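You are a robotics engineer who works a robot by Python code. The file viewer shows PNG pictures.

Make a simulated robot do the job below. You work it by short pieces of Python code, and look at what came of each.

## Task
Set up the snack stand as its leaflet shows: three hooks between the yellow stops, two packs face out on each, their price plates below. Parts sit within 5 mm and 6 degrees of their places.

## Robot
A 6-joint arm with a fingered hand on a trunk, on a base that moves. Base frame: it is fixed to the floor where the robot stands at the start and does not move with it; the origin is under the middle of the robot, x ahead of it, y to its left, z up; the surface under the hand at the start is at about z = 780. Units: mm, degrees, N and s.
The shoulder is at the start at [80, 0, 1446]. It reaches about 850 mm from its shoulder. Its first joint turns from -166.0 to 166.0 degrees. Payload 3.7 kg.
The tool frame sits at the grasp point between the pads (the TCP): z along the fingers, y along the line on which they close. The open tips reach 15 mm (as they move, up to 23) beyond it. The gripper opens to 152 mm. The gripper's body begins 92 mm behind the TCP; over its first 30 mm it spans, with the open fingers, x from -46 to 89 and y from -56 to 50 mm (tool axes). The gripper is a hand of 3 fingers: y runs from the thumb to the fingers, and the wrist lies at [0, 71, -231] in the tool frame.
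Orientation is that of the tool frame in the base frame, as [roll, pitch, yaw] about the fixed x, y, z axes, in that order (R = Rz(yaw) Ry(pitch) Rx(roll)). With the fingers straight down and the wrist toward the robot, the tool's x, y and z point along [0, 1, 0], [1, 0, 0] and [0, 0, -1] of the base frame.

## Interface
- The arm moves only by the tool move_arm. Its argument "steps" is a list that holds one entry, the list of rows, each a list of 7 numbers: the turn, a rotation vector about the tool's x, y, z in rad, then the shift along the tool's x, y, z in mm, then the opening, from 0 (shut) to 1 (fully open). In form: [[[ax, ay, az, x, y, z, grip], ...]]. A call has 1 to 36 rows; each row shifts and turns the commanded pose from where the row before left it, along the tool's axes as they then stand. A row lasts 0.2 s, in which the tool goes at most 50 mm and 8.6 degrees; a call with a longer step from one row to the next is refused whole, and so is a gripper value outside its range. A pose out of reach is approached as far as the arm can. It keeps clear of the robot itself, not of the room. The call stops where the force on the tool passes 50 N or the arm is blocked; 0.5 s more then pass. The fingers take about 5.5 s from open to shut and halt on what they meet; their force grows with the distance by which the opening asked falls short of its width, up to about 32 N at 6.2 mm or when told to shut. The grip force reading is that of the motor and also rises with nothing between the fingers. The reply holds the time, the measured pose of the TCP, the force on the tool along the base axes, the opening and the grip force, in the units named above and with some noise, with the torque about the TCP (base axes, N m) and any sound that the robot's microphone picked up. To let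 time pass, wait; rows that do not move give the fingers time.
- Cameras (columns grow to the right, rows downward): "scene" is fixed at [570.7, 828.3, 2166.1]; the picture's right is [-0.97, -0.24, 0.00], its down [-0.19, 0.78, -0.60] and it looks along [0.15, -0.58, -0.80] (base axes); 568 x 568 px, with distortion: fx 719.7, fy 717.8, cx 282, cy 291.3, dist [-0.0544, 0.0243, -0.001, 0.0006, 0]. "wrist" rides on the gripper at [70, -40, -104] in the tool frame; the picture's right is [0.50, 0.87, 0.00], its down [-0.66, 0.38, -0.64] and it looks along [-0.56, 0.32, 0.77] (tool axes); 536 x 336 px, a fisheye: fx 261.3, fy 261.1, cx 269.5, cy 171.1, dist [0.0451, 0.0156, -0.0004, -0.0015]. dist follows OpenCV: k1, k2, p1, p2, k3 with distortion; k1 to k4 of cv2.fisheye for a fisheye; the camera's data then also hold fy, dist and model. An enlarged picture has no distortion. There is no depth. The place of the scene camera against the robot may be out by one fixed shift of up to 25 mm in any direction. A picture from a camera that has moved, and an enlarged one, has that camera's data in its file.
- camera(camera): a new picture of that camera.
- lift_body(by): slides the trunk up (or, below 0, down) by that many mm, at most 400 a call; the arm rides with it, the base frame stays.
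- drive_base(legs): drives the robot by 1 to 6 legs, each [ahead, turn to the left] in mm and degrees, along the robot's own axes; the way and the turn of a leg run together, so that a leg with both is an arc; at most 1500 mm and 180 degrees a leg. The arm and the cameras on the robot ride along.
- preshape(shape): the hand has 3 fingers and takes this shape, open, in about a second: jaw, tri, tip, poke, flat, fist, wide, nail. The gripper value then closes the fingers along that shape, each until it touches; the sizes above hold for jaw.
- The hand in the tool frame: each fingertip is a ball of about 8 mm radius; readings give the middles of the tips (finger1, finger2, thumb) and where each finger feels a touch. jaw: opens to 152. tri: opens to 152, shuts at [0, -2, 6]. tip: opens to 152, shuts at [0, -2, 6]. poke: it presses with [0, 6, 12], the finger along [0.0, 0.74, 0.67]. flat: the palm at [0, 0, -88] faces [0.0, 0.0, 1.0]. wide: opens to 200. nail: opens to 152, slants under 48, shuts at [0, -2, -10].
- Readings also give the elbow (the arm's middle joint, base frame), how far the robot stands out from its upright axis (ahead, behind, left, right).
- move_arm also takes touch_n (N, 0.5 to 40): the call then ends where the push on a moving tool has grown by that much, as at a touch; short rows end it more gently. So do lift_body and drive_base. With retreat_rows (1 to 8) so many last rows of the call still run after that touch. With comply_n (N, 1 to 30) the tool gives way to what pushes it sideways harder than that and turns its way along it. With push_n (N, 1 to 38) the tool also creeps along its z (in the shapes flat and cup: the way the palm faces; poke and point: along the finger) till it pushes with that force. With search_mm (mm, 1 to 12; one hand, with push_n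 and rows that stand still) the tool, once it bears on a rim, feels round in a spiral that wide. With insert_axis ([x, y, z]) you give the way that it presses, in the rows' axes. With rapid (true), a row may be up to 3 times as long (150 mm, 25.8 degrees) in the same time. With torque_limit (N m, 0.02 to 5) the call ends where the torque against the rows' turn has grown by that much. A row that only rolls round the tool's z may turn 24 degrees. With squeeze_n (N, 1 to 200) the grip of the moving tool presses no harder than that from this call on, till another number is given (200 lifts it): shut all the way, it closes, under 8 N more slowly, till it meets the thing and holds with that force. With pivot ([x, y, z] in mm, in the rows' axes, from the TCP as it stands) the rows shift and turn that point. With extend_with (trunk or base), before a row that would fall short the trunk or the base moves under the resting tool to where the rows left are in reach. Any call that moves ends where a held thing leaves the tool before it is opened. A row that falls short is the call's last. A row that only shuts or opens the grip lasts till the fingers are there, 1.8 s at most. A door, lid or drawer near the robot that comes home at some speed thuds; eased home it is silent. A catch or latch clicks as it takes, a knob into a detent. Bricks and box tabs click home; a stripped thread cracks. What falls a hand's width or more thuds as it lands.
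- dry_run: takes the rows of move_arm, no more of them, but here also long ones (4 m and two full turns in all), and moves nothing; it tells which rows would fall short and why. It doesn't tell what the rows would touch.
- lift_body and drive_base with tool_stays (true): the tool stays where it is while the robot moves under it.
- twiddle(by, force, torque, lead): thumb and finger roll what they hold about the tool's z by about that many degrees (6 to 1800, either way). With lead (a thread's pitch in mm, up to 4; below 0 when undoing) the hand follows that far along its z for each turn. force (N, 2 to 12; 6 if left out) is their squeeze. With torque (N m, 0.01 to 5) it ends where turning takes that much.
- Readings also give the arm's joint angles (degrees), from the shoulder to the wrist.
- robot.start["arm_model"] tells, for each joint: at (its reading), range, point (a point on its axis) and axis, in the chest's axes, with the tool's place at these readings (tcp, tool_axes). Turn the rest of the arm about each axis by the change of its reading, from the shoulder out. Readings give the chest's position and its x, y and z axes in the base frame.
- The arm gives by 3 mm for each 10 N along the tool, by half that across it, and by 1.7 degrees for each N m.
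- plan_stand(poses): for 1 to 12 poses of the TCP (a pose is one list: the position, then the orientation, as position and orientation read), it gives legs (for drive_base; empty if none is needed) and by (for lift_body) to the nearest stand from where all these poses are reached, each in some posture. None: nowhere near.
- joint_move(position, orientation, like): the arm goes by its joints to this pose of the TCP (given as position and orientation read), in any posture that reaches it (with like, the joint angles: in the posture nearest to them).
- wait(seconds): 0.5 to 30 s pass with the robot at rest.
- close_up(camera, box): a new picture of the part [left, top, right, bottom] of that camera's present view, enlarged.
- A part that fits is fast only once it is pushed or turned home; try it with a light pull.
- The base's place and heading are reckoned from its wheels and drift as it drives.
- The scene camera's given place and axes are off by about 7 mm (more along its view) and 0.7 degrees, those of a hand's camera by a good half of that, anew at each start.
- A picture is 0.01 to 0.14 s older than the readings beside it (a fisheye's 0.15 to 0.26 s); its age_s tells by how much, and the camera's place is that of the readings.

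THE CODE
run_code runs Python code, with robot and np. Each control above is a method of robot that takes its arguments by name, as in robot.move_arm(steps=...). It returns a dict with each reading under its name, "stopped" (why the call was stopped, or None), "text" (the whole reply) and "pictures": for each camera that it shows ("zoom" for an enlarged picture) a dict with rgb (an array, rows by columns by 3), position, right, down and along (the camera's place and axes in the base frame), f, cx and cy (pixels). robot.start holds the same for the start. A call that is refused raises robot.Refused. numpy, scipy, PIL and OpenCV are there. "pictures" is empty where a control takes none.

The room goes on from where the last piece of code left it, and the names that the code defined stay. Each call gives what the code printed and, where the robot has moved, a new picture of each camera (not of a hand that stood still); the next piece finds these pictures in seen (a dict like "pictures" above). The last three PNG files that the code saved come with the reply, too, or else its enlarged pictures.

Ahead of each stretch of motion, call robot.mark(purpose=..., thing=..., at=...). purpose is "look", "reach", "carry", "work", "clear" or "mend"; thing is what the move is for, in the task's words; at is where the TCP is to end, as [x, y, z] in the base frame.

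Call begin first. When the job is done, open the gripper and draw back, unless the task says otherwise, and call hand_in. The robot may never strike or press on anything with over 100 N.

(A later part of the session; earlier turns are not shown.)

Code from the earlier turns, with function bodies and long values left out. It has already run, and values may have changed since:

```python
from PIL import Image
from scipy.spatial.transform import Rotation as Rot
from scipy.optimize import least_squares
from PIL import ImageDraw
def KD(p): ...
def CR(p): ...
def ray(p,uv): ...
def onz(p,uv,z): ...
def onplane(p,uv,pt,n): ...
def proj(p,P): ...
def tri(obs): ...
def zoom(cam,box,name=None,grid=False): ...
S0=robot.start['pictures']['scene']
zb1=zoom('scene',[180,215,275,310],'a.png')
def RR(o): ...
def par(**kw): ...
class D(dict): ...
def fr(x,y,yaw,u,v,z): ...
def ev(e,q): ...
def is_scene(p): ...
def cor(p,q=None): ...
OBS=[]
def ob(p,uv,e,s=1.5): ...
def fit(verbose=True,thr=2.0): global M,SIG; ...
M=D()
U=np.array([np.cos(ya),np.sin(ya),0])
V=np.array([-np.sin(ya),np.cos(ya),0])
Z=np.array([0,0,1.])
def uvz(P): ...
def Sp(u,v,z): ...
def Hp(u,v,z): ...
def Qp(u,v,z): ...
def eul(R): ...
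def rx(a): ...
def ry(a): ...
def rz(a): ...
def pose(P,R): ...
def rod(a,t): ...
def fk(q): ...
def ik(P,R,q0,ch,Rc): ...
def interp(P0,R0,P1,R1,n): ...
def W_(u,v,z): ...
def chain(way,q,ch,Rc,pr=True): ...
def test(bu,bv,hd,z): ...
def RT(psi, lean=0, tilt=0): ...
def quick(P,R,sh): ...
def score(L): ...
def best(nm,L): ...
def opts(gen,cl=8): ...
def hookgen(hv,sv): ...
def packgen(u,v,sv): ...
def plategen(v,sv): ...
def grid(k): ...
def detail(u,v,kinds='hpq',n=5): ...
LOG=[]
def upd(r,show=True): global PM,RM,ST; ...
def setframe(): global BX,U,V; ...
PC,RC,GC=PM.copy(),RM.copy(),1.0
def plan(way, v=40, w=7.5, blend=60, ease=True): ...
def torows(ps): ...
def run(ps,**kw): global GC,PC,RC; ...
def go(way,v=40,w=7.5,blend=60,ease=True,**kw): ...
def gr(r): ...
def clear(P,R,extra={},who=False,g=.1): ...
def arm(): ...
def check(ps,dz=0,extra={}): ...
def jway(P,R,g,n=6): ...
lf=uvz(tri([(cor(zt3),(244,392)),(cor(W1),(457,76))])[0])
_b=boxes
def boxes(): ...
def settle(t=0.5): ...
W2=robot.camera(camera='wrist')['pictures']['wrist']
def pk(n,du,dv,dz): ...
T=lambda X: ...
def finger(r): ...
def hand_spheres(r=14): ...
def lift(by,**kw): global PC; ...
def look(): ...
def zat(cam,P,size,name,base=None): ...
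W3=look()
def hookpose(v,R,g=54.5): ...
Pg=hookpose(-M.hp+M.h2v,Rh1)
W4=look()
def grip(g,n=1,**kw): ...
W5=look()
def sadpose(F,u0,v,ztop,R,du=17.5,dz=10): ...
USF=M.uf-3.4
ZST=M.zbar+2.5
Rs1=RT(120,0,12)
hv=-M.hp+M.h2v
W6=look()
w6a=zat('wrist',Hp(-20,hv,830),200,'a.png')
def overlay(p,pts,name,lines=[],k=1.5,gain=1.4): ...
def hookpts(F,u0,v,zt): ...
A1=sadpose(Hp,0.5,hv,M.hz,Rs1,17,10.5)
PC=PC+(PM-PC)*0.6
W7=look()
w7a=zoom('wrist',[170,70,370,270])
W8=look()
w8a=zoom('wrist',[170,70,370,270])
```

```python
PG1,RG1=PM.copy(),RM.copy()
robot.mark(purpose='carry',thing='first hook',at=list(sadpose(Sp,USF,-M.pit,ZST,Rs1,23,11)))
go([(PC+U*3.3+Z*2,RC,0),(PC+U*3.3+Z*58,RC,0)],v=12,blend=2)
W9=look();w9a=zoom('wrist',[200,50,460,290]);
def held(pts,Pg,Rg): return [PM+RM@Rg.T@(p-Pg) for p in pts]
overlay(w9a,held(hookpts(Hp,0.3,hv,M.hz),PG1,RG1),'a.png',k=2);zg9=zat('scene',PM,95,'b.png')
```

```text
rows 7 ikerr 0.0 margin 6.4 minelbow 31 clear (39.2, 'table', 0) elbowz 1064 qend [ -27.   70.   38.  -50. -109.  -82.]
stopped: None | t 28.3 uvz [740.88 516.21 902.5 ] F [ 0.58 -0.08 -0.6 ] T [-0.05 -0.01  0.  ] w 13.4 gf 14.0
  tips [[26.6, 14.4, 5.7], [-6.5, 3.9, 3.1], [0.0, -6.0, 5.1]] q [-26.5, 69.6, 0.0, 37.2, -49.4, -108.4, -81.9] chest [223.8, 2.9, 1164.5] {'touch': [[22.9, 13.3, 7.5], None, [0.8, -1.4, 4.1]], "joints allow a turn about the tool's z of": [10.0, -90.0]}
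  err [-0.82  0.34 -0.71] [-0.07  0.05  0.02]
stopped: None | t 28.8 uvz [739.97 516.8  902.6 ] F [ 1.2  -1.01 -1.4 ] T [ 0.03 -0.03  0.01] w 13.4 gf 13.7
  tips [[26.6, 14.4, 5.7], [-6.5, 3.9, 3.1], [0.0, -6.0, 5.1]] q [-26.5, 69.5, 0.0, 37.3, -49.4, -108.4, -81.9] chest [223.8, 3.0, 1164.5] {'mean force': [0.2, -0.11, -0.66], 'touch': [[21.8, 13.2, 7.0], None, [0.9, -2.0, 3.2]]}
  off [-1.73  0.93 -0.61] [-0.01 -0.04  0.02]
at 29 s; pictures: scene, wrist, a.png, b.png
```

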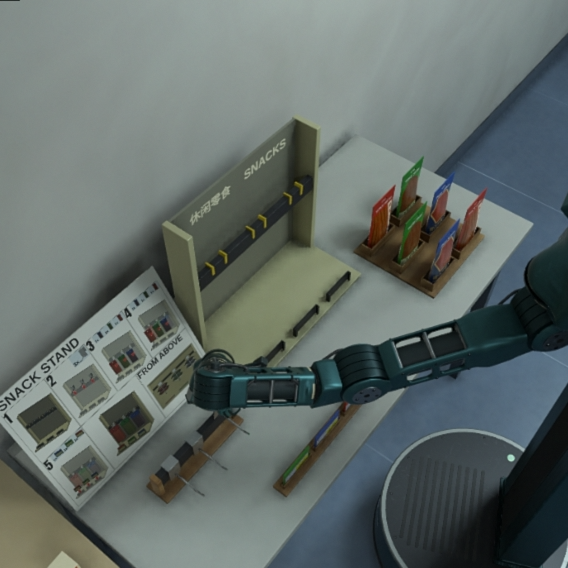

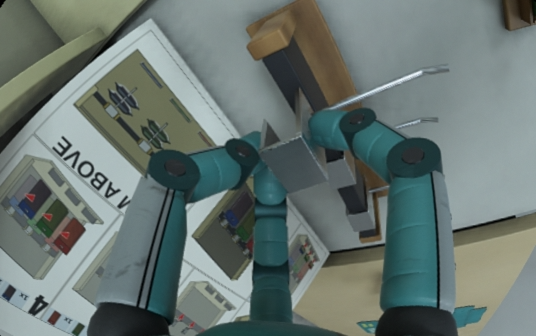

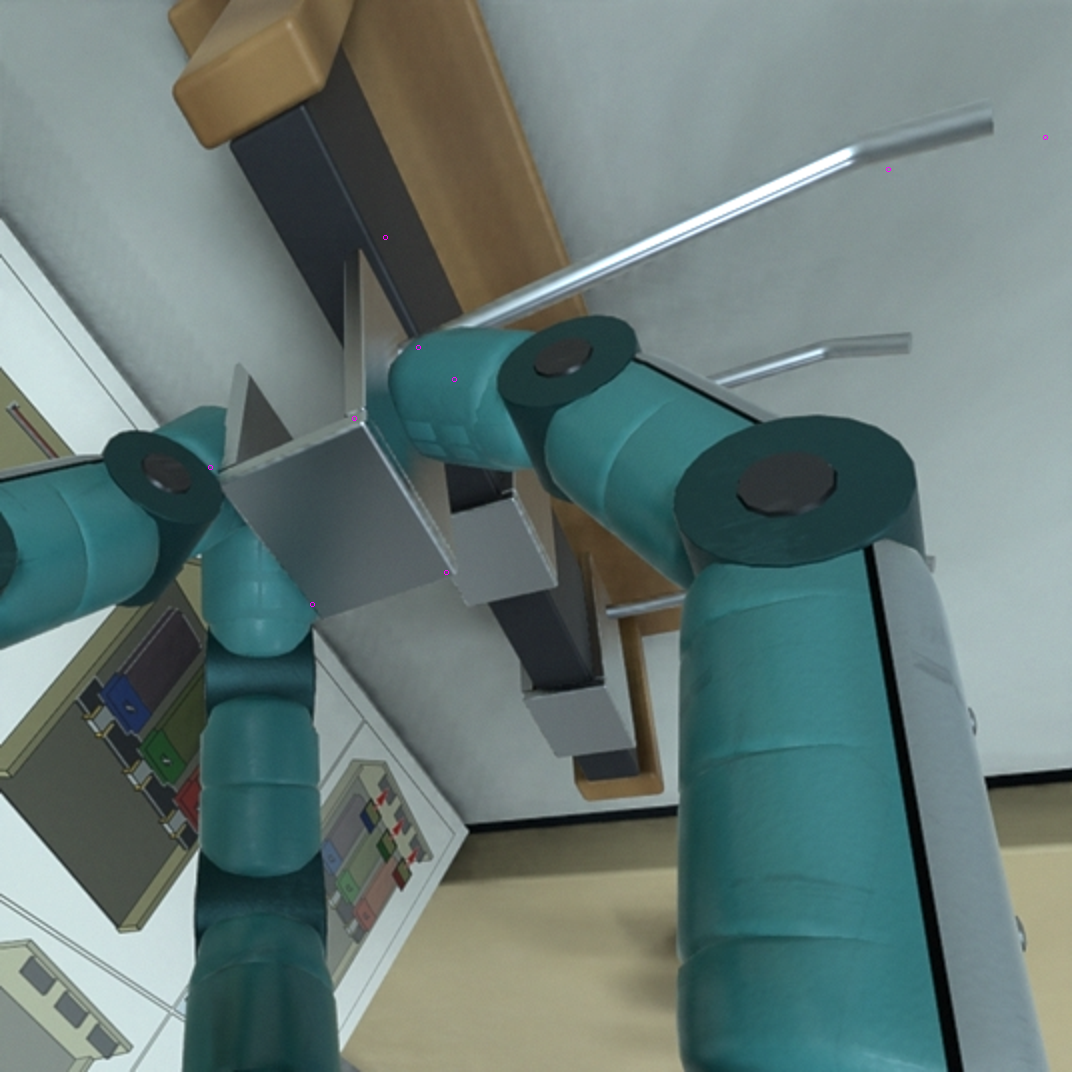

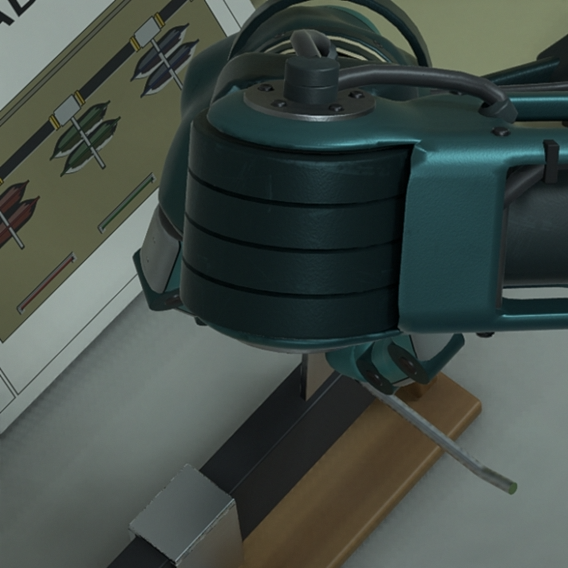

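```python
# hook's own frame: origin front top middle, axes like U,V,Z when it hangs level
HK={'FR':(0,-15,0),'FL':(0,15,0),'BR':(22,-15,0),'BL':(22,15,0),'bot':(0,-15,-47.5),'botL':(0,15,-47.5),'root':(0,0,-36.4),'bend':(-65,0,-36.4),'tip':(-78.7,0,-30.4)}
def pnp(model,obs,P0,R0,s0=(30,20)):
    def res(x):
        R=Rot.from_rotvec(np.radians(x[3:])).as_matrix()@R0;P=P0+x[:3]
        return np.concatenate([(proj(c,P+R@np.array(model[k],float))-uv)/s for c,k,uv,s in O]+[x[:3]/s0[0],x[3:]/s0[1]])
    O=[(cor(o[0]),o[1],np.array(o[2],float),o[3] if len(o)>3 else 1.) for o in obs]
    s=least_squares(res,np.zeros(6));x=s.x
    R=Rot.from_rotvec(np.radians(x[3:])).as_matrix()@R0;P=P0+x[:3]
    print('pnp',uvz(P),'rot(u,v,z)',uvz(np.degrees(Rot.from_matrix(R@np.array([U,V,Z])).as_rotvec())),'res',s.fun[:-6].round(1),'sig',np.sqrt(np.diag(np.linalg.inv(s.jac.T@s.jac))))
    return P,R
RU=np.array([U,V,Z]).T
o9=[(w9a,k,np.array(uv)/2) for k,uv in dict(FR=(361,418),FL=(457,573),BR=(218,479),BL=(320,620),bot=(360,249),bend=(852,157),tip=(991,119)).items()]
Ph,Rh=pnp(HK,o9,Hp(0,hv,M.hz+58),RU)
print(proj(cor(zg9),[Ph+Rh@np.array(HK[k]) for k in('tip','botL')]))
print('back lip',Rh.T@(onplane(cor(w9a),(238/2,366/2),Ph+Rh@[0,-15,0],Rh[:,1])-Ph))
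settle(2);w9b=zoom('wrist',[200,50,460,290]);overlay(w9b,[Ph+Rh@np.array(v) for v in HK.values()],'a.png',k=2)
```

```text
pnp [717.52 516.34 908.  ] rot(u,v,z) [-0.07 -6.76  0.75] res [ 1.3 -0.2 -0.2 -0.4 -1.5  0.9  0.1 -1.2  0.3  0.8 -1.7  0.2  1.4 -0.1] sig [0.38 0.25 0.45 0.42 0.41 0.32]
[[511.42 485.41]
 [304.25 397.1 ]]
back lip [ 21.53 -15.   -28.6 ]
stopped: None | t 30.8 uvz [739.84 516.85 902.6 ] F [-0.17  0.14 -0.2 ] T [ 0.01 -0.05  0.02] w 13.4 gf 14.2
  tips [[26.6, 14.4, 5.7], [-6.5, 3.9, 3.1], [0.0, -6.0, 5.1]] q [-26.5, 69.5, 0.0, 37.3, -49.4, -108.4, -81.9] chest [223.8, 3.0, 1164.5] {'mean force': [-0.12, -0.06, -0.63], 'touch': [[22.0, 13.2, 7.2], None, [1.0, -2.3, 4.1]]}
at 31 s; pictures: scene, wrist, a.png
```

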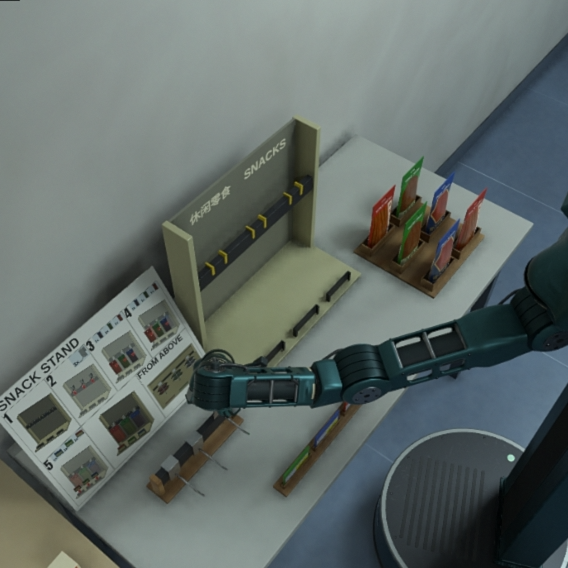

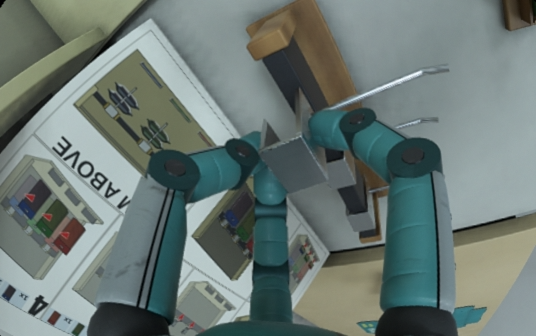

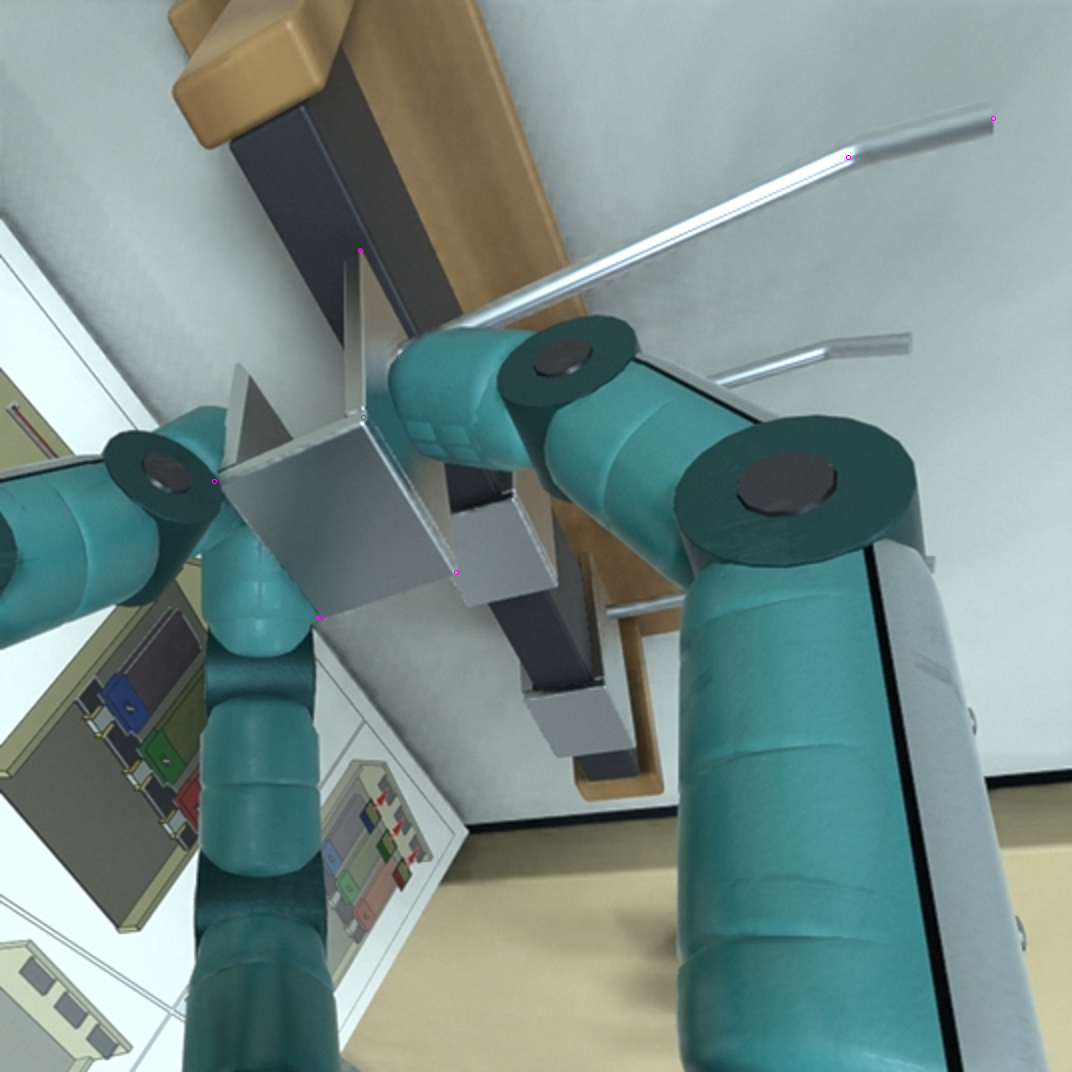

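```python
def inhand(P,R): return RM.T@(P-PM),RM.T@R
IH=inhand(Ph,Rh)
def toolfor(P,R,IH_=None):
    t,r=IH_ or IH;Rt=R@r.T;return P-Rt@t,Rt
def pitch(a): return rod(V,np.radians(a))@np.array([U,V,Z]).T
Pt,Rt=toolfor(Sp(USF-35,-M.pit,ZST+42),pitch(-5.5))
print(clear(*toolfor(Sp(USF,-M.pit,ZST),pitch(-5)),who=True,g=0))
ps=plan(jway(Pt,Rt,0),v=35,blend=100);ok=check(ps);print(np.array([uvz(p[0]) for p in ps[::2]]).round(0))
t=robot.dry_run(steps=[torows(ps)])['text'];print(t)
if ok and 'would fall short' not in t:
    run(ps);W10=look();w10a=zoom('wrist',[130,30,400,300],'a.png');zg10=zat('scene',PM,95,'b.png')
```

```text
(4.8, 'back', 10)
rows 18 ikerr 0.0 margin 6.3 minelbow 39 clear (-12.0, 'leaf', 10) elbowz 1076 qend [  25.   73.   72.  -36. -108. -140.]
[[ 748.  508.  907.]
 [ 781.  468.  925.]
 [ 814.  416.  947.]
 [ 841.  360.  969.]
 [ 861.  301.  991.]
 [ 874.  240. 1013.]
 [ 879.  178. 1034.]
 [ 877.  115. 1054.]
 [ 871.   63. 1071.]]
every row is in reach
fingertips at the last pose, as now bent (base frame): [[793.0, -284.0, 1062.0], [825.0, -291.0, 1071.0], [820.0, -302.0, 1069.0]]
at 31 s; pictures: scene, wrist
```

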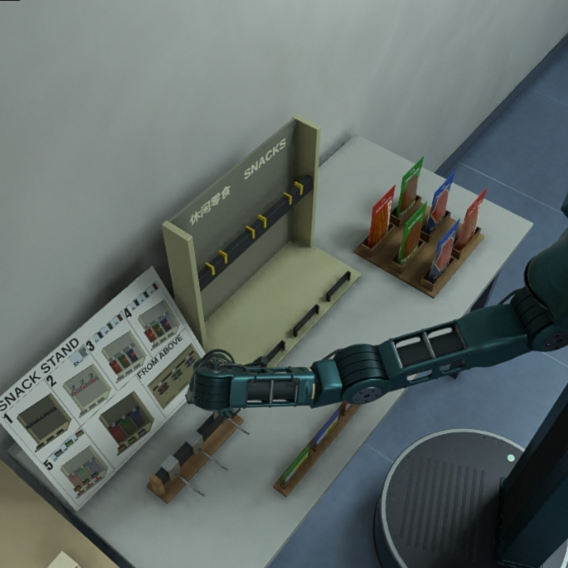

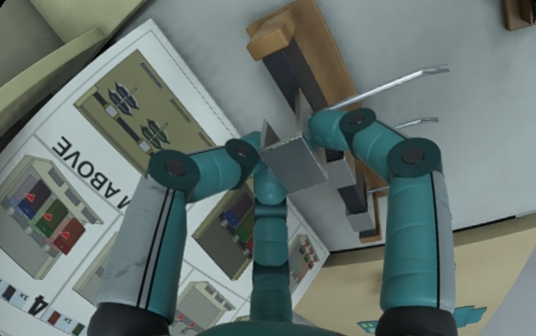

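```python
s0=uvz(Sp(0,0,0));BAR={'bar':(s0+[M.uf-3,-200,995],s0+[M.uf+18,200,M.zbar+7])}
def trygo(ps,extra={},**kw):
    ok=check(ps,extra=extra)
    t=robot.dry_run(steps=[torows(ps)])['text'].split('\n')[0];print(t)
    if ok and 'would fall short' not in t: run(ps,**kw);return True
    return False
ps=plan([(W_(792,400,940),RT(126,0,12),0),(W_(845,180,1045),RT(124,0,11),0),(Pt,Rt,0)],v=35,blend=150)
if trygo(ps,BAR):
    W10=look();w10a=zoom('wrist',[130,30,400,300],'a.png');zg10=zat('scene',PM,95,'b.png')
```

```text
rows 17 ikerr 0.0 margin 2.3 minelbow 42 clear (2.2, 'leaf', 10) elbowz 1022 qend [  25.   73.   72.  -36. -108. -140.]
every row is in reach
at 31 s; pictures: scene, wrist
```

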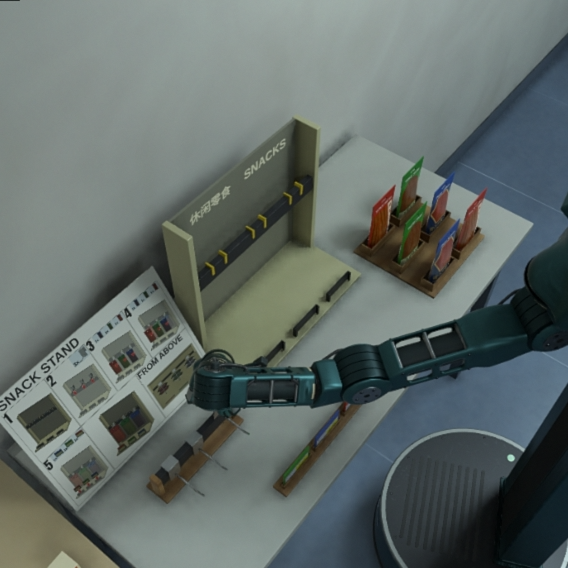

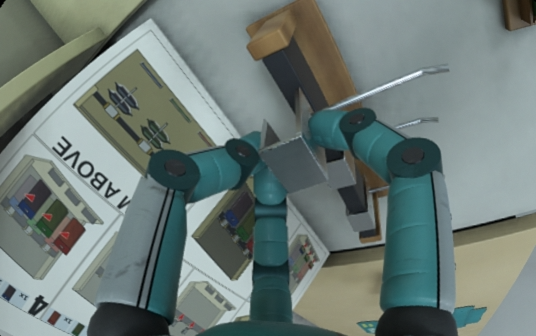

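```python
lt=uvz(onplane(cor(S0),(152,265),W_(*lf),V));print(lf,lt)
def boxes():
    B=_b();del B['leaf']
    for i in range(4):
        a=lf+(lt-lf)*i/4;b=lf+(lt-lf)*(i+1)/4;B[f'leaf{i}']=([a[0]-5,lf[1]-5,780],[1031,830,b[2]+5])
    return B
BX=boxes()
if trygo(ps,BAR):
    W10=look();w10a=zoom('wrist',[130,30,400,300],'a.png');zg10=zat('scene',PM,95,'b.png')
```

```text
[830.26 410.61 783.91] [ 982.2   410.61 1045.7 ]
rows 17 ikerr 0.0 margin 2.3 minelbow 42 clear (12.5, 'R', 17) elbowz 1022 qend [  25.   73.   72.  -36. -108. -140.]
every row is in reach
stopped: None | t 34.5 uvz [ 870.27   55.42 1073.1 ] F [ 0.6   0.37 -0.4 ] T [ 0.01 -0.05  0.01] w 13.6 gf 9.5
  tips [[27.4, 14.3, 6.2], [-6.4, 3.9, 2.6], [0.0, -6.0, 5.1]] q [24.2, 73.0, 0.0, 72.1, -35.9, -107.7, -139.5] chest [223.7, 2.5, 1164.5] {'touch': [[22.6, 12.7, 7.0], None, [1.8, -3.1, 4.0]], "joints allow a turn about the tool's z of": [20.0, -40.0]}
  err [ 0.53  2.38 -1.23] [-0.09 -0.1   0.25]
stopped: None | t 35.0 uvz [ 870.24   55.74 1073.2 ] F [-0.29 -0.34 -0.6 ] T [0.01 0.   0.  ] w 13.6 gf 9.6
  tips [[27.4, 14.3, 6.2], [-6.4, 3.9, 2.6], [0.0, -6.0, 5.1]] q [24.2, 72.9, 0.0, 72.3, -36.0, -107.6, -139.6] chest [223.7, 2.6, 1164.5] {'mean force': [0.12, 0.21, -0.91], 'touch': [[21.9, 12.7, 7.3], None, [1.8, -1.2, 4.2]]}
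  off [ 0.5   2.7  -1.13] [-0.26 -0.19  0.11]
at 35 s; pictures: scene, wrist, a.png, b.png
```

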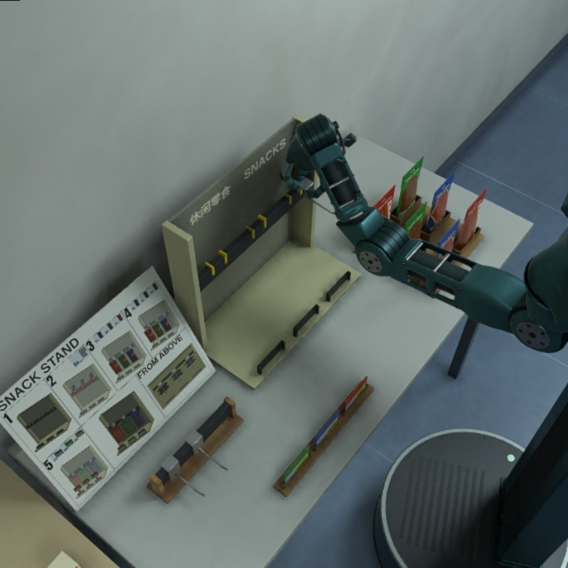

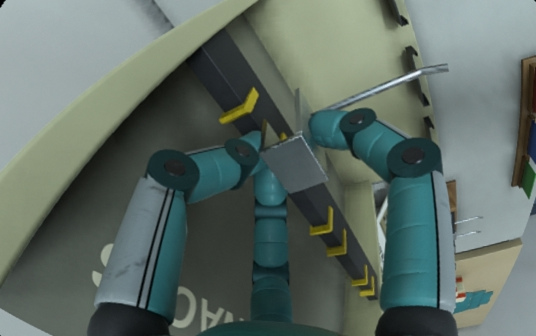

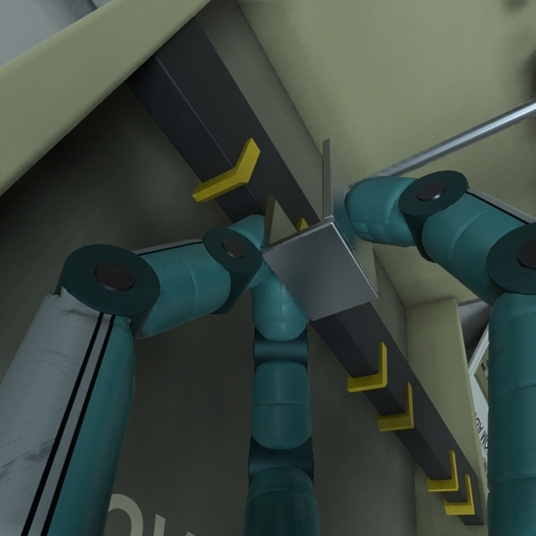

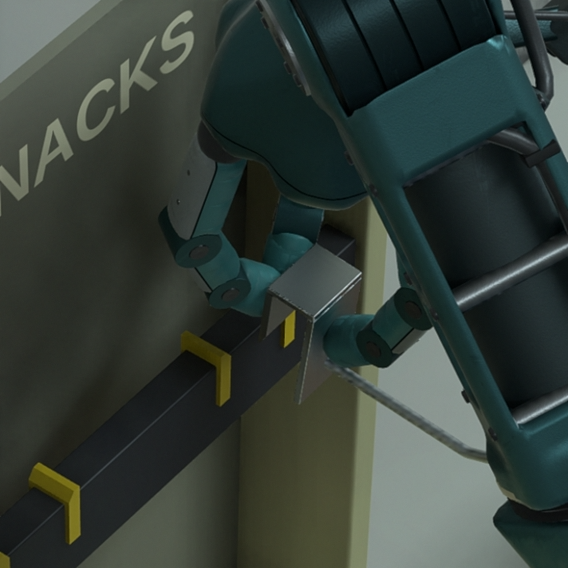

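```python
def barlines(v0=-196,v1=196): return [[Sp(M.uf+a,v,M.zbar+b) for v in np.linspace(v0,v1,12)] for a,b in[(0,0),(M.bd,0),(0,-M.bh)]]
def stoppts(): return [Sp(M.uf-M.sfu,c*M.pit+s*M.sg,M.zbar+M.sh) for c in(-1,0,1) for s in(-1,1)]
w10b=zoom('wrist',[175,20,305,150]);overlay(w10b,stoppts(),'a.png',barlines(),k=2)
w10c=zoom('wrist',[295,200,395,305]);overlay(w10c,stoppts(),'b.png',barlines(),k=2)
w10d=zoom('wrist',[200,50,460,290]);overlay(w10d,[PM+RM@(IH[0]+IH[1]@np.array(v)) for v in HK.values()],'c.png',k=2)
```

```text
at 35 s; pictures: a.png, b.png, c.png
```

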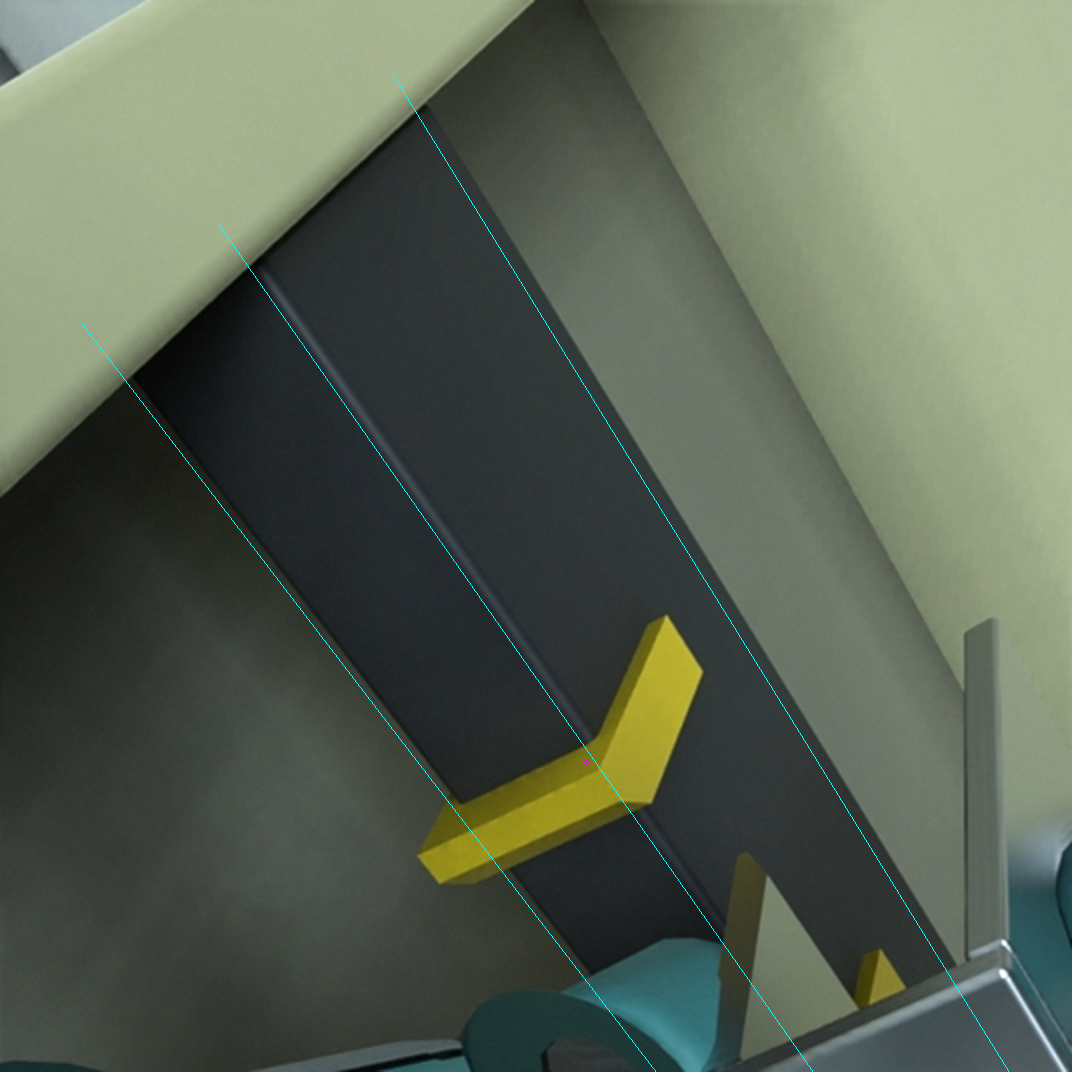

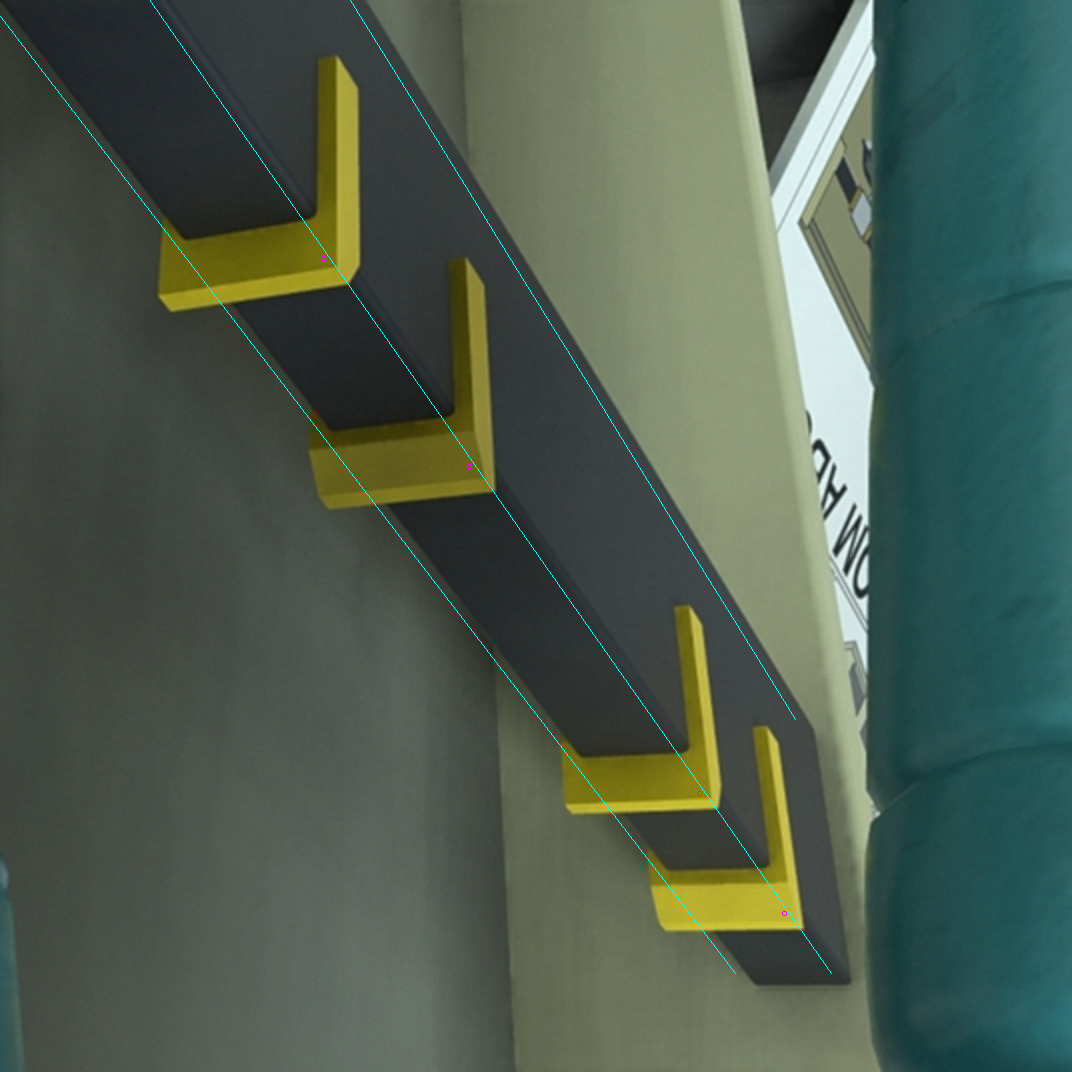

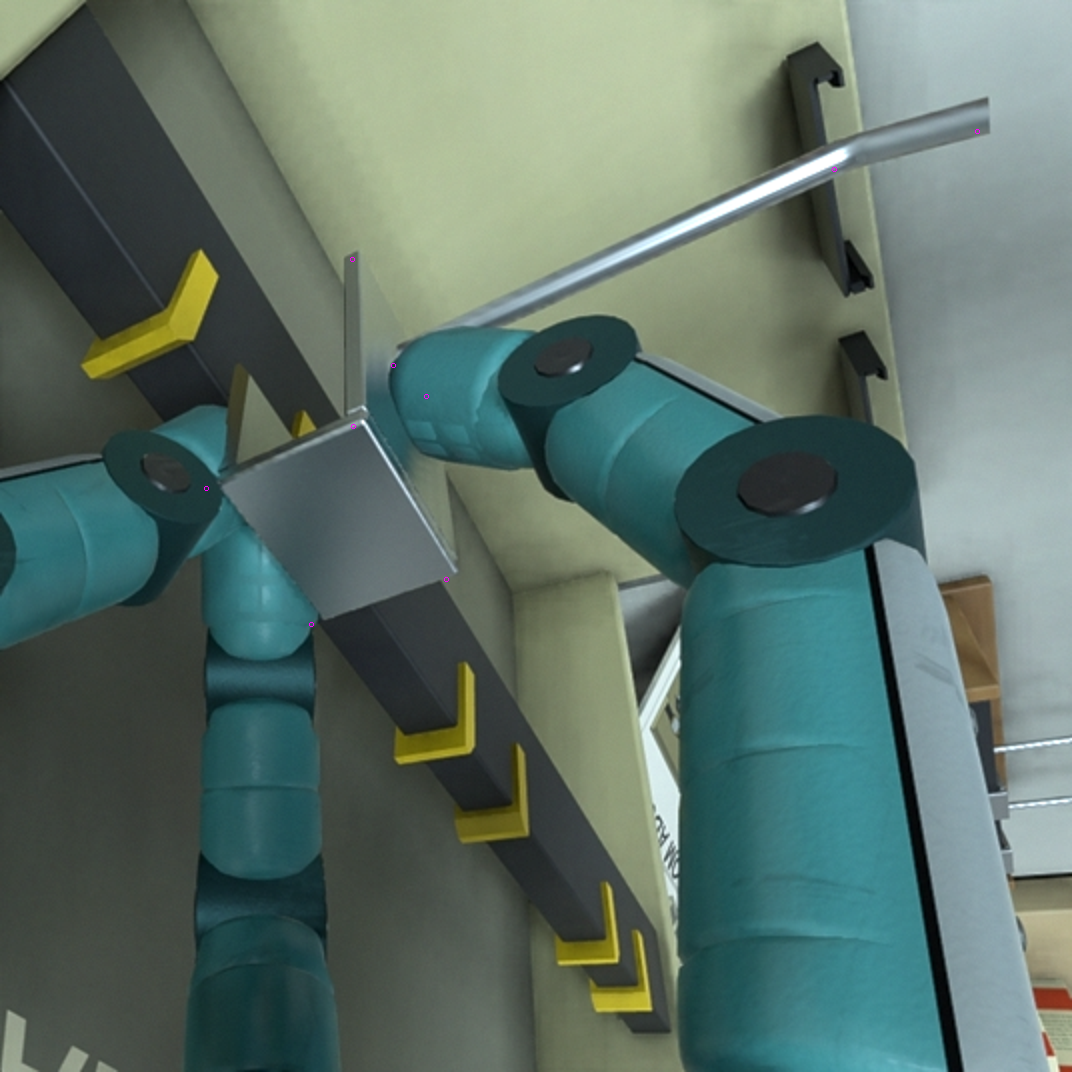

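```python
for r in LOG:
    p=r['pictures'].get('wrist')
    if p is not None:
        R=RR(r['orientation']);print(R.T@(p['position']-r['position']),eul(R.T@CR(p)))
for p in (W10,w10a,w10b,w10d): print(RM.T@(p['position']-PM),eul(RM.T@CR(p)))
print(w9a['position'],w9b['position'],[r['position'] for r in LOG[-5:]])
sg10=zoom('scene',[270,150,365,245]);overlay(sg10,stoppts(),'a.png',barlines(),k=2)
```

```text
[  68.13  -39.52 -104.5 ] [-39.91  -0.09  59.85]
[  71.    -41.86 -104.25] [-40.03   0.04  59.9 ]
[  71.    -41.86 -104.25] [-40.03   0.04  59.9 ]
[  71.    -41.86 -104.25] [-40.03   0.04  59.9 ]
[  71.    -41.86 -104.25] [-40.03   0.04  59.9 ]
[801.  139.1 996.4] [801.  139.2 996.4] [[884.9, 179.8, 902.5], [884.3, 180.7, 902.6], [884.2, 180.8, 902.6], [820.8, -294.5, 1073.1], [820.9, -294.2, 1073.2]]
at 35 s; pictures: a.png
```

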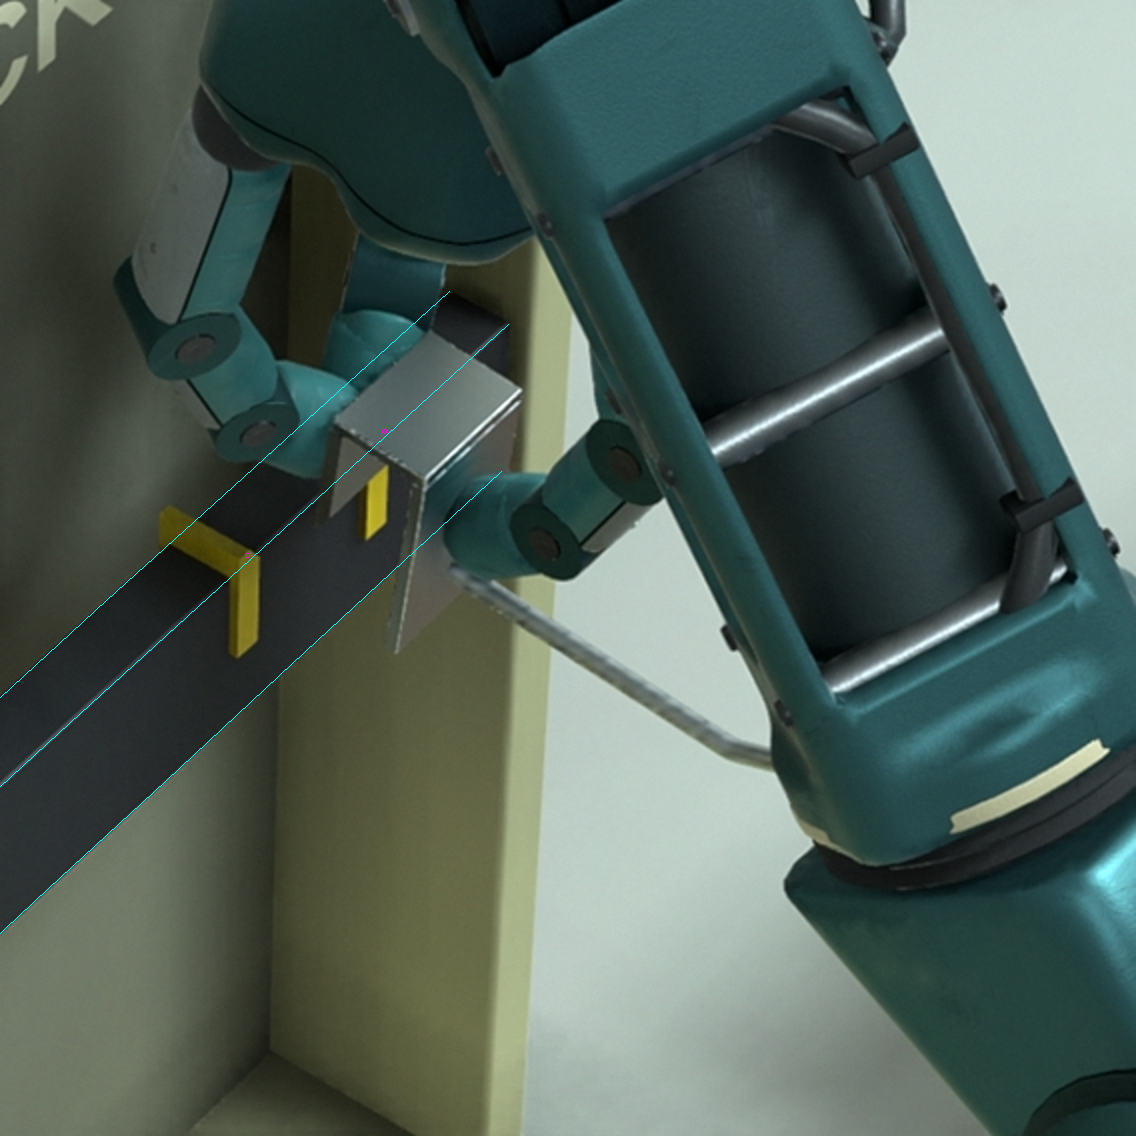

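```python
RMT=RR([-40,0,60]);CMT=np.array([69.7,-40.2,-104.])
def campose(p):
    R=Rot.from_matrix(CR(p)).as_matrix()@RMT.T;return p['position']-R@CMT,R
for n,p,c in [('W2',W2,Hp(-42,-73,1070)),('W3',W3,None),('W4',W4,Pg),('W5',W5,Pg),('W6',W6,None),('W7',W7,A1),('W8',W8,None),('W9',W9,None),('W10',W10,PC)]:
    print(n,uvz(campose(p)[0]),None if c is None else uvz(c))
def look():
    global PM,RM
    r=settle();p=robot.camera(camera='wrist')['pictures']['wrist'];P_=PM;PM,RM=campose(p)
    print('  cam-read',uvz(PM-P_),'off',uvz(PM-PC),uvz(np.degrees(Rot.from_matrix(RM@RC.T).as_rotvec())));return p
PM,RM=campose(W10)
OBS[:]=[o for o in OBS if 'zbar+sh' not in o[2]]
par(si=16.5,so=23.5,sb=20,sbk=(2,2))
def h2(x,y): return (x/2-.25,y/2-.25)
for p,uv,e in [(w10b,(667,614),'-sfu,-pit-so,zbar-sb'),(w10b,(704,670),'-sfu,-pit-si,zbar-sb'),(w10b,(417,855),'+bd+sbk,-pit-so,zbar+sh'),(w10b,(598,771),'-sfu,-pit-so,zbar+sh'),(w10b,(881,948),'-sfu,-pit+si,zbar-sb'),(w10b,(461,803),'+bd,-pit-so,zbar'),(w10b,(596,738),',-pit-so,zbar'),
 (w10c,(336,56),'-sfu,-so,zbar-sb'),(w10c,(358,88),'-sfu,-si,zbar-sb'),(w10c,(158,296),'+bd+sbk,-so,zbar+sh'),(w10c,(467,258),'-sfu,si,zbar-sb'),(w10c,(484,284),'-sfu,so,zbar-sb'),(w10c,(495,490),'-sfu,so,zbar+sh'),(w10c,(327,509),'+bd+sbk,so,zbar+sh'),
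 (w10c,(690,605),'-sfu,pit-so,zbar-sb'),(w10c,(768,726),'-sfu,pit+si,zbar-sb'),(w10c,(804,928),'-sfu,pit+so,zbar+sh'),(w10c,(663,931),'+bd+sbk,pit+so,zbar+sh'),(w10c,(851,984),',W-tw,zbar'),(w10c,(755,984),'+bd,W-tw,zbar'),(w10c,(813,727),',W-tw,zbar-bh'),(w10c,(186,239),'+bd,-so,zbar'),(w10c,(317,216),',-so,zbar'),
 (sg10,(238,659),'-sfu,-pit+so,zbar-sb'),(sg10,(257,641),'-sfu,-pit+si,zbar-sb'),(sg10,(367,541),'-sfu,-pit-si,zbar-sb'),(sg10,(386,524),'-sfu,-pit-so,zbar-sb'),(sg10,(159,513),'+bd+sbk,-pit+so,zbar+sh')]: ob(p,h2(*uv),f'S(uf{e})',1.2)
for uv,e in [((197,361),'-sfu,pit+so,zbar-sb'),((207,352),'-sfu,pit+si,zbar-sb'),((273,293),'-sfu,pit-si,zbar-sb'),((283,284),'-sfu,pit-so,zbar-sb'),((436,143),'-sfu,so,zbar-sb'),((446,134),'-sfu,si,zbar-sb'),((506,79),'-sfu,-si,zbar-sb'),((515,70),'-sfu,-so,zbar-sb')]: ob(zb1,uv,f'S(uf{e})',1.2)
ob(w10d,h2(513,592),'S(up,W-tw,zb)');ob(w10d,h2(613,571),'S(uw,W-tw,zb)',2);ob(w10d,h2(786,57),'S(uh1,-hw,zb+hh)');ob(w10d,h2(846,297),'S(uh1,hw,zb+hh)');ob(w10d,h2(839,339),'S(uh1,pit-hw,zb+hh)')
fit(thr=2.5);setframe();USF=M.uf-3.3;ZST=M.zbar+2.5
o10=[(w10d,k,h2(*uv)) for k,uv in dict(FR=(361,418),FL=(457,573),BR=(218,481),BL=(321,621),bot=(357,251),bend=(850,153),tip=(987,115)).items()]
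Ph,Rh=pnp(HK,o10,Sp(USF-35,-M.pit,ZST+42),RU)
o10s=[(sg10,k,h2(*uv)) for k,uv in dict(FR=(522,389),FL=(424,479),BL=(334,420),BR=(431,332),botL=(397,655),root=(455,571),bend=(727,748)).items()]
Ph2,Rh2=pnp(HK,o10+o10s,Ph,Rh)
print('target',uvz(Sp(USF,-M.pit,ZST)))
```

```text
W2 [ 676.2   509.81 1071.41] [ 678.45  513.11 1070.  ]
W3 [676.58 510.68 884.38] None
W4 [664.58 509.53 817.96] [665.65 511.91 817.18]
W5 [665.54 510.03 816.1 ] [665.65 511.91 817.18]
W6 [696.95 515.31 897.95] None
W7 [735.1  515.5  843.35] [736.7  515.88 844.51]
W8 [741.77 514.89 843.52] None
W9 [741.04 515.4  903.19] None
W10 [ 869.72   53.81 1073.41] [ 869.74   53.04 1074.33]
sdx=2.30±1.6, sdy=-13.12±2.1, sdz=-14.44±1.6, srx=0.61±0.1, sry=-0.34±0.1, srz=-0.81±0.0, wdx=-1.75±0.6, wdy=-2.30±0.8, wdz=0.70±0.9, wrx=-0.03±0.0, wry=-0.04±0.1, wrz=0.10±0.0, sx=745.00±0.8, sy=-120.59±0.6, syaw=-23.41±0.1, zb=787.17±1.2, W=209.13±0.3, tw=13.67±0.4, uw=147.57±0.5, ub=214.56±0.7, up=205.96±0.7, zt=1177.22±1.1, uf=152.34±0.5, bd=14.35±0.2, zbar=1036.39±1.1, bh=39.60±0.4, pit=130.10±0.1, sg=22.00±100.0, sh=6.55±0.2, hw=44.62±0.1, uh0=9.76±0.4, uh1=19.56±0.4, hh=30.27±0.3, hx=893.82±0.7, hy=251.92±0.6, hyaw=-23.45±0.1, hz=848.12±1.1, hp=70.14±1.4, sw=15.00±0.1, sd=21.81±0.2, sl=47.35±0.8, rz=36.25±0.3, rl=78.40±0.3, rtz=31.56±0.3, rbl=64.60±0.3, rbz=37.47±0.4, hrz=781.93±1.8, hrL=119.95±0.4, hrf=-18.96±0.7, hrb=40.08±1.0, qx=648.92±0.7, qy=139.76±0.8, qyaw=-23.50±0.1, qz=782.79±1.6, qL=159.84±0.4, qD=17.86±0.3, qp=105.03±1.4, qw=40.72±0.2, qt=836.93±1.3, vv1=191.21±0.6, vv2=178.55±0.6, vv3=191.39±0.6, sfu=2.43±0.2, qru=0.13±0.5, qrv=-0.05±1.5, qbu=-0.02±0.5, qbv=0.07±0.6, qgu=-0.05±0.6, qgv=-0.04±1.5, h0v=-0.07±1.4, h2v=-0.07±1.4, g0x=4.18±1.0, g0y=2.63±0.9, g0r=-0.15±0.1, g1x=-1.67±1.1, g1y=0.90±0.9, g1r=-0.02±0.1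, kx=534.21±0.9, ky=-453.55±2.2, kyaw=-23.52±0.1, kz=785.55±2.0, kpu=90.43±0.4, kpv=66.06±0.3, kbu=17.20±0.4, kbv=54.45±0.4, kbh=26.88±0.9, kt=953.54±2.0, kw=47.65±0.2, khd=40.63±0.8, ksw=11.29±0.5, ks0=12.03±1.0, ks1=19.72±1.0, kr1u=-0.15±0.6, kr1v=-0.04±0.8, kr1a=0.31±0.5, kg1u=0.08±0.5, kg1v=-0.41±0.8, kg1a=0.21±0.4, kb1u=0.18±0.7, kb1v=-0.85±0.8, kb1a=-0.00±0.4, kg2u=-0.30±0.7, kg2v=0.69±0.9, kg2a=-0.02±0.5, kb2u=-0.07±0.6, kb2v=0.26±0.8, kb2a=0.23±0.5, kr2u=0.27±0.7, kr2v=-0.15±0.9, kr2a=-0.07±0.5, si=17.07±0.1, so=22.88±0.1, sb=19.63±0.2, sbk=2.52±0.2
  res 139 K(kpu-kbu,kpv+kbv,kz+kbh) [138. 416.] [2.48 4.38]
  res 176 H(0,-hp+h2v-sw,hz-sl) [344.  70.] [3.29 4.15]
  res 234 S(uh1,-hw,zb+hh) [392.75  28.25] [10.45 13.04]
  res 236 S(uh1,pit-hw,zb+hh) [419.25 169.25] [ 9.12 18.26]
cost 137.62846869141617 237
pnp [ 846.53   55.1  1077.74] rot(u,v,z) [-0.32 -5.95  0.48] res [ 1.1 -0.1  0.3 -0.4 -1.6  0.8  0.1 -1.   0.7  0.4 -2.3  0.6  1.6 -0.3] sig [0.38 0.25 0.45 0.42 0.41 0.32]
pnp [ 846.16   54.56 1078.27] rot(u,v,z) [ 0.05 -6.3   0.25] res [ 1.6 -1.2  0.6 -0.3 -2.   0.1 -0.2 -0.6  0.6  0.2 -1.7  0.5  2.4 -0.6  0.5  1.2  0.6  1.5 -2.   0.  -1.3 -0.9 -0.9 -1.9 -2.3 -1.9  1.2  0.9] sig [0.13 0.12 0.14 0.32 0.2  0.21]
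target [ 880.61   55.27 1038.89]
at 35 s; pictures: none, as the robot has not moved
```

```python
del OBS[-3:];fit(False,5);setframe();USF=M.uf-3.3;ZST=M.zbar+2.5
def rel(Pn,Rn,Pt,Rt):
    # commanded tool pose that takes a held thing from (Pn,Rn) to (Pt,Rt)
    dR=Rt@Rn.T;return PC+(Pt+dR@(PM-Pn)-PM),dR@RC
Pn=(Ph+Ph2)/2;Rn=Rh2
a=rel(Pn,Rn,Sp(USF-6,-M.pit,ZST+33),pitch(-4.5));b=rel(Pn,Rn,Sp(USF-2,-M.pit,ZST+32),pitch(-4.5))
ps=plan([(*a,0)],v=6,ease=False)+[(a[0]+(b[0]-a[0])*s,b[1],0) for s in(.33,.66,1)]
check(ps);run(ps,touch_n=2.5)
W11=look();w11=zoom('wrist',[200,50,460,290]);overlay(w11,[],'a.png',barlines(),k=2);sg11=zoom('scene',[260,130,355,225],'b.png')
```

```text
cost 82.51922547963555 234
rows 8 ikerr 0.0 margin 8.4 minelbow 55 clear (4.9, 'back', 10) elbowz 1105 qend [  24.   79.   55.  -35. -100. -134.]
stopped: None | t 37.2 uvz [ 900.1    56.81 1065.6 ] F [ 0.17 -0.14 -0.4 ] T [ 0.01 -0.06  0.02] w 13.6 gf 9.7
  tips [[27.4, 14.3, 6.2], [-6.4, 3.9, 2.6], [0.0, -6.0, 5.1]] q [24.1, 78.2, 0.0, 56.5, -34.8, -100.7, -134.1] chest [223.8, 2.7, 1164.5] {'touch': [[21.7, 13.1, 6.9], None, [1.4, -2.2, 3.9]], "joints allow a turn about the tool's z of": [30.0, -40.0]}
  err [-1.6   2.71 -0.73] [-0.11 -0.2   0.03]
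stopped: None | t 37.7 uvz [ 900.36   56.71 1065.1 ] F [-0.24  0.55 -0.5 ] T [-0.02 -0.02 -0.01] w 13.6 gf 9.7
  tips [[27.4, 14.3, 6.2], [-6.4, 3.9, 2.6], [0.0, -6.0, 5.1]] q [24.1, 78.1, 0.0, 56.4, -34.8, -100.6, -134.0] chest [223.8, 2.7, 1164.5] {'mean force': [0.16, -0.05, -0.55], 'touch': [[21.3, 12.6, 6.3], None, [2.1, -2.3, 3.9]]}
  cam-read [ 0.45 -2.26  1.45] off [-0.88  0.34  0.22] [ 0.02 -0.2   0.13]
at 38 s; pictures: scene, wrist, a.png, b.png
```

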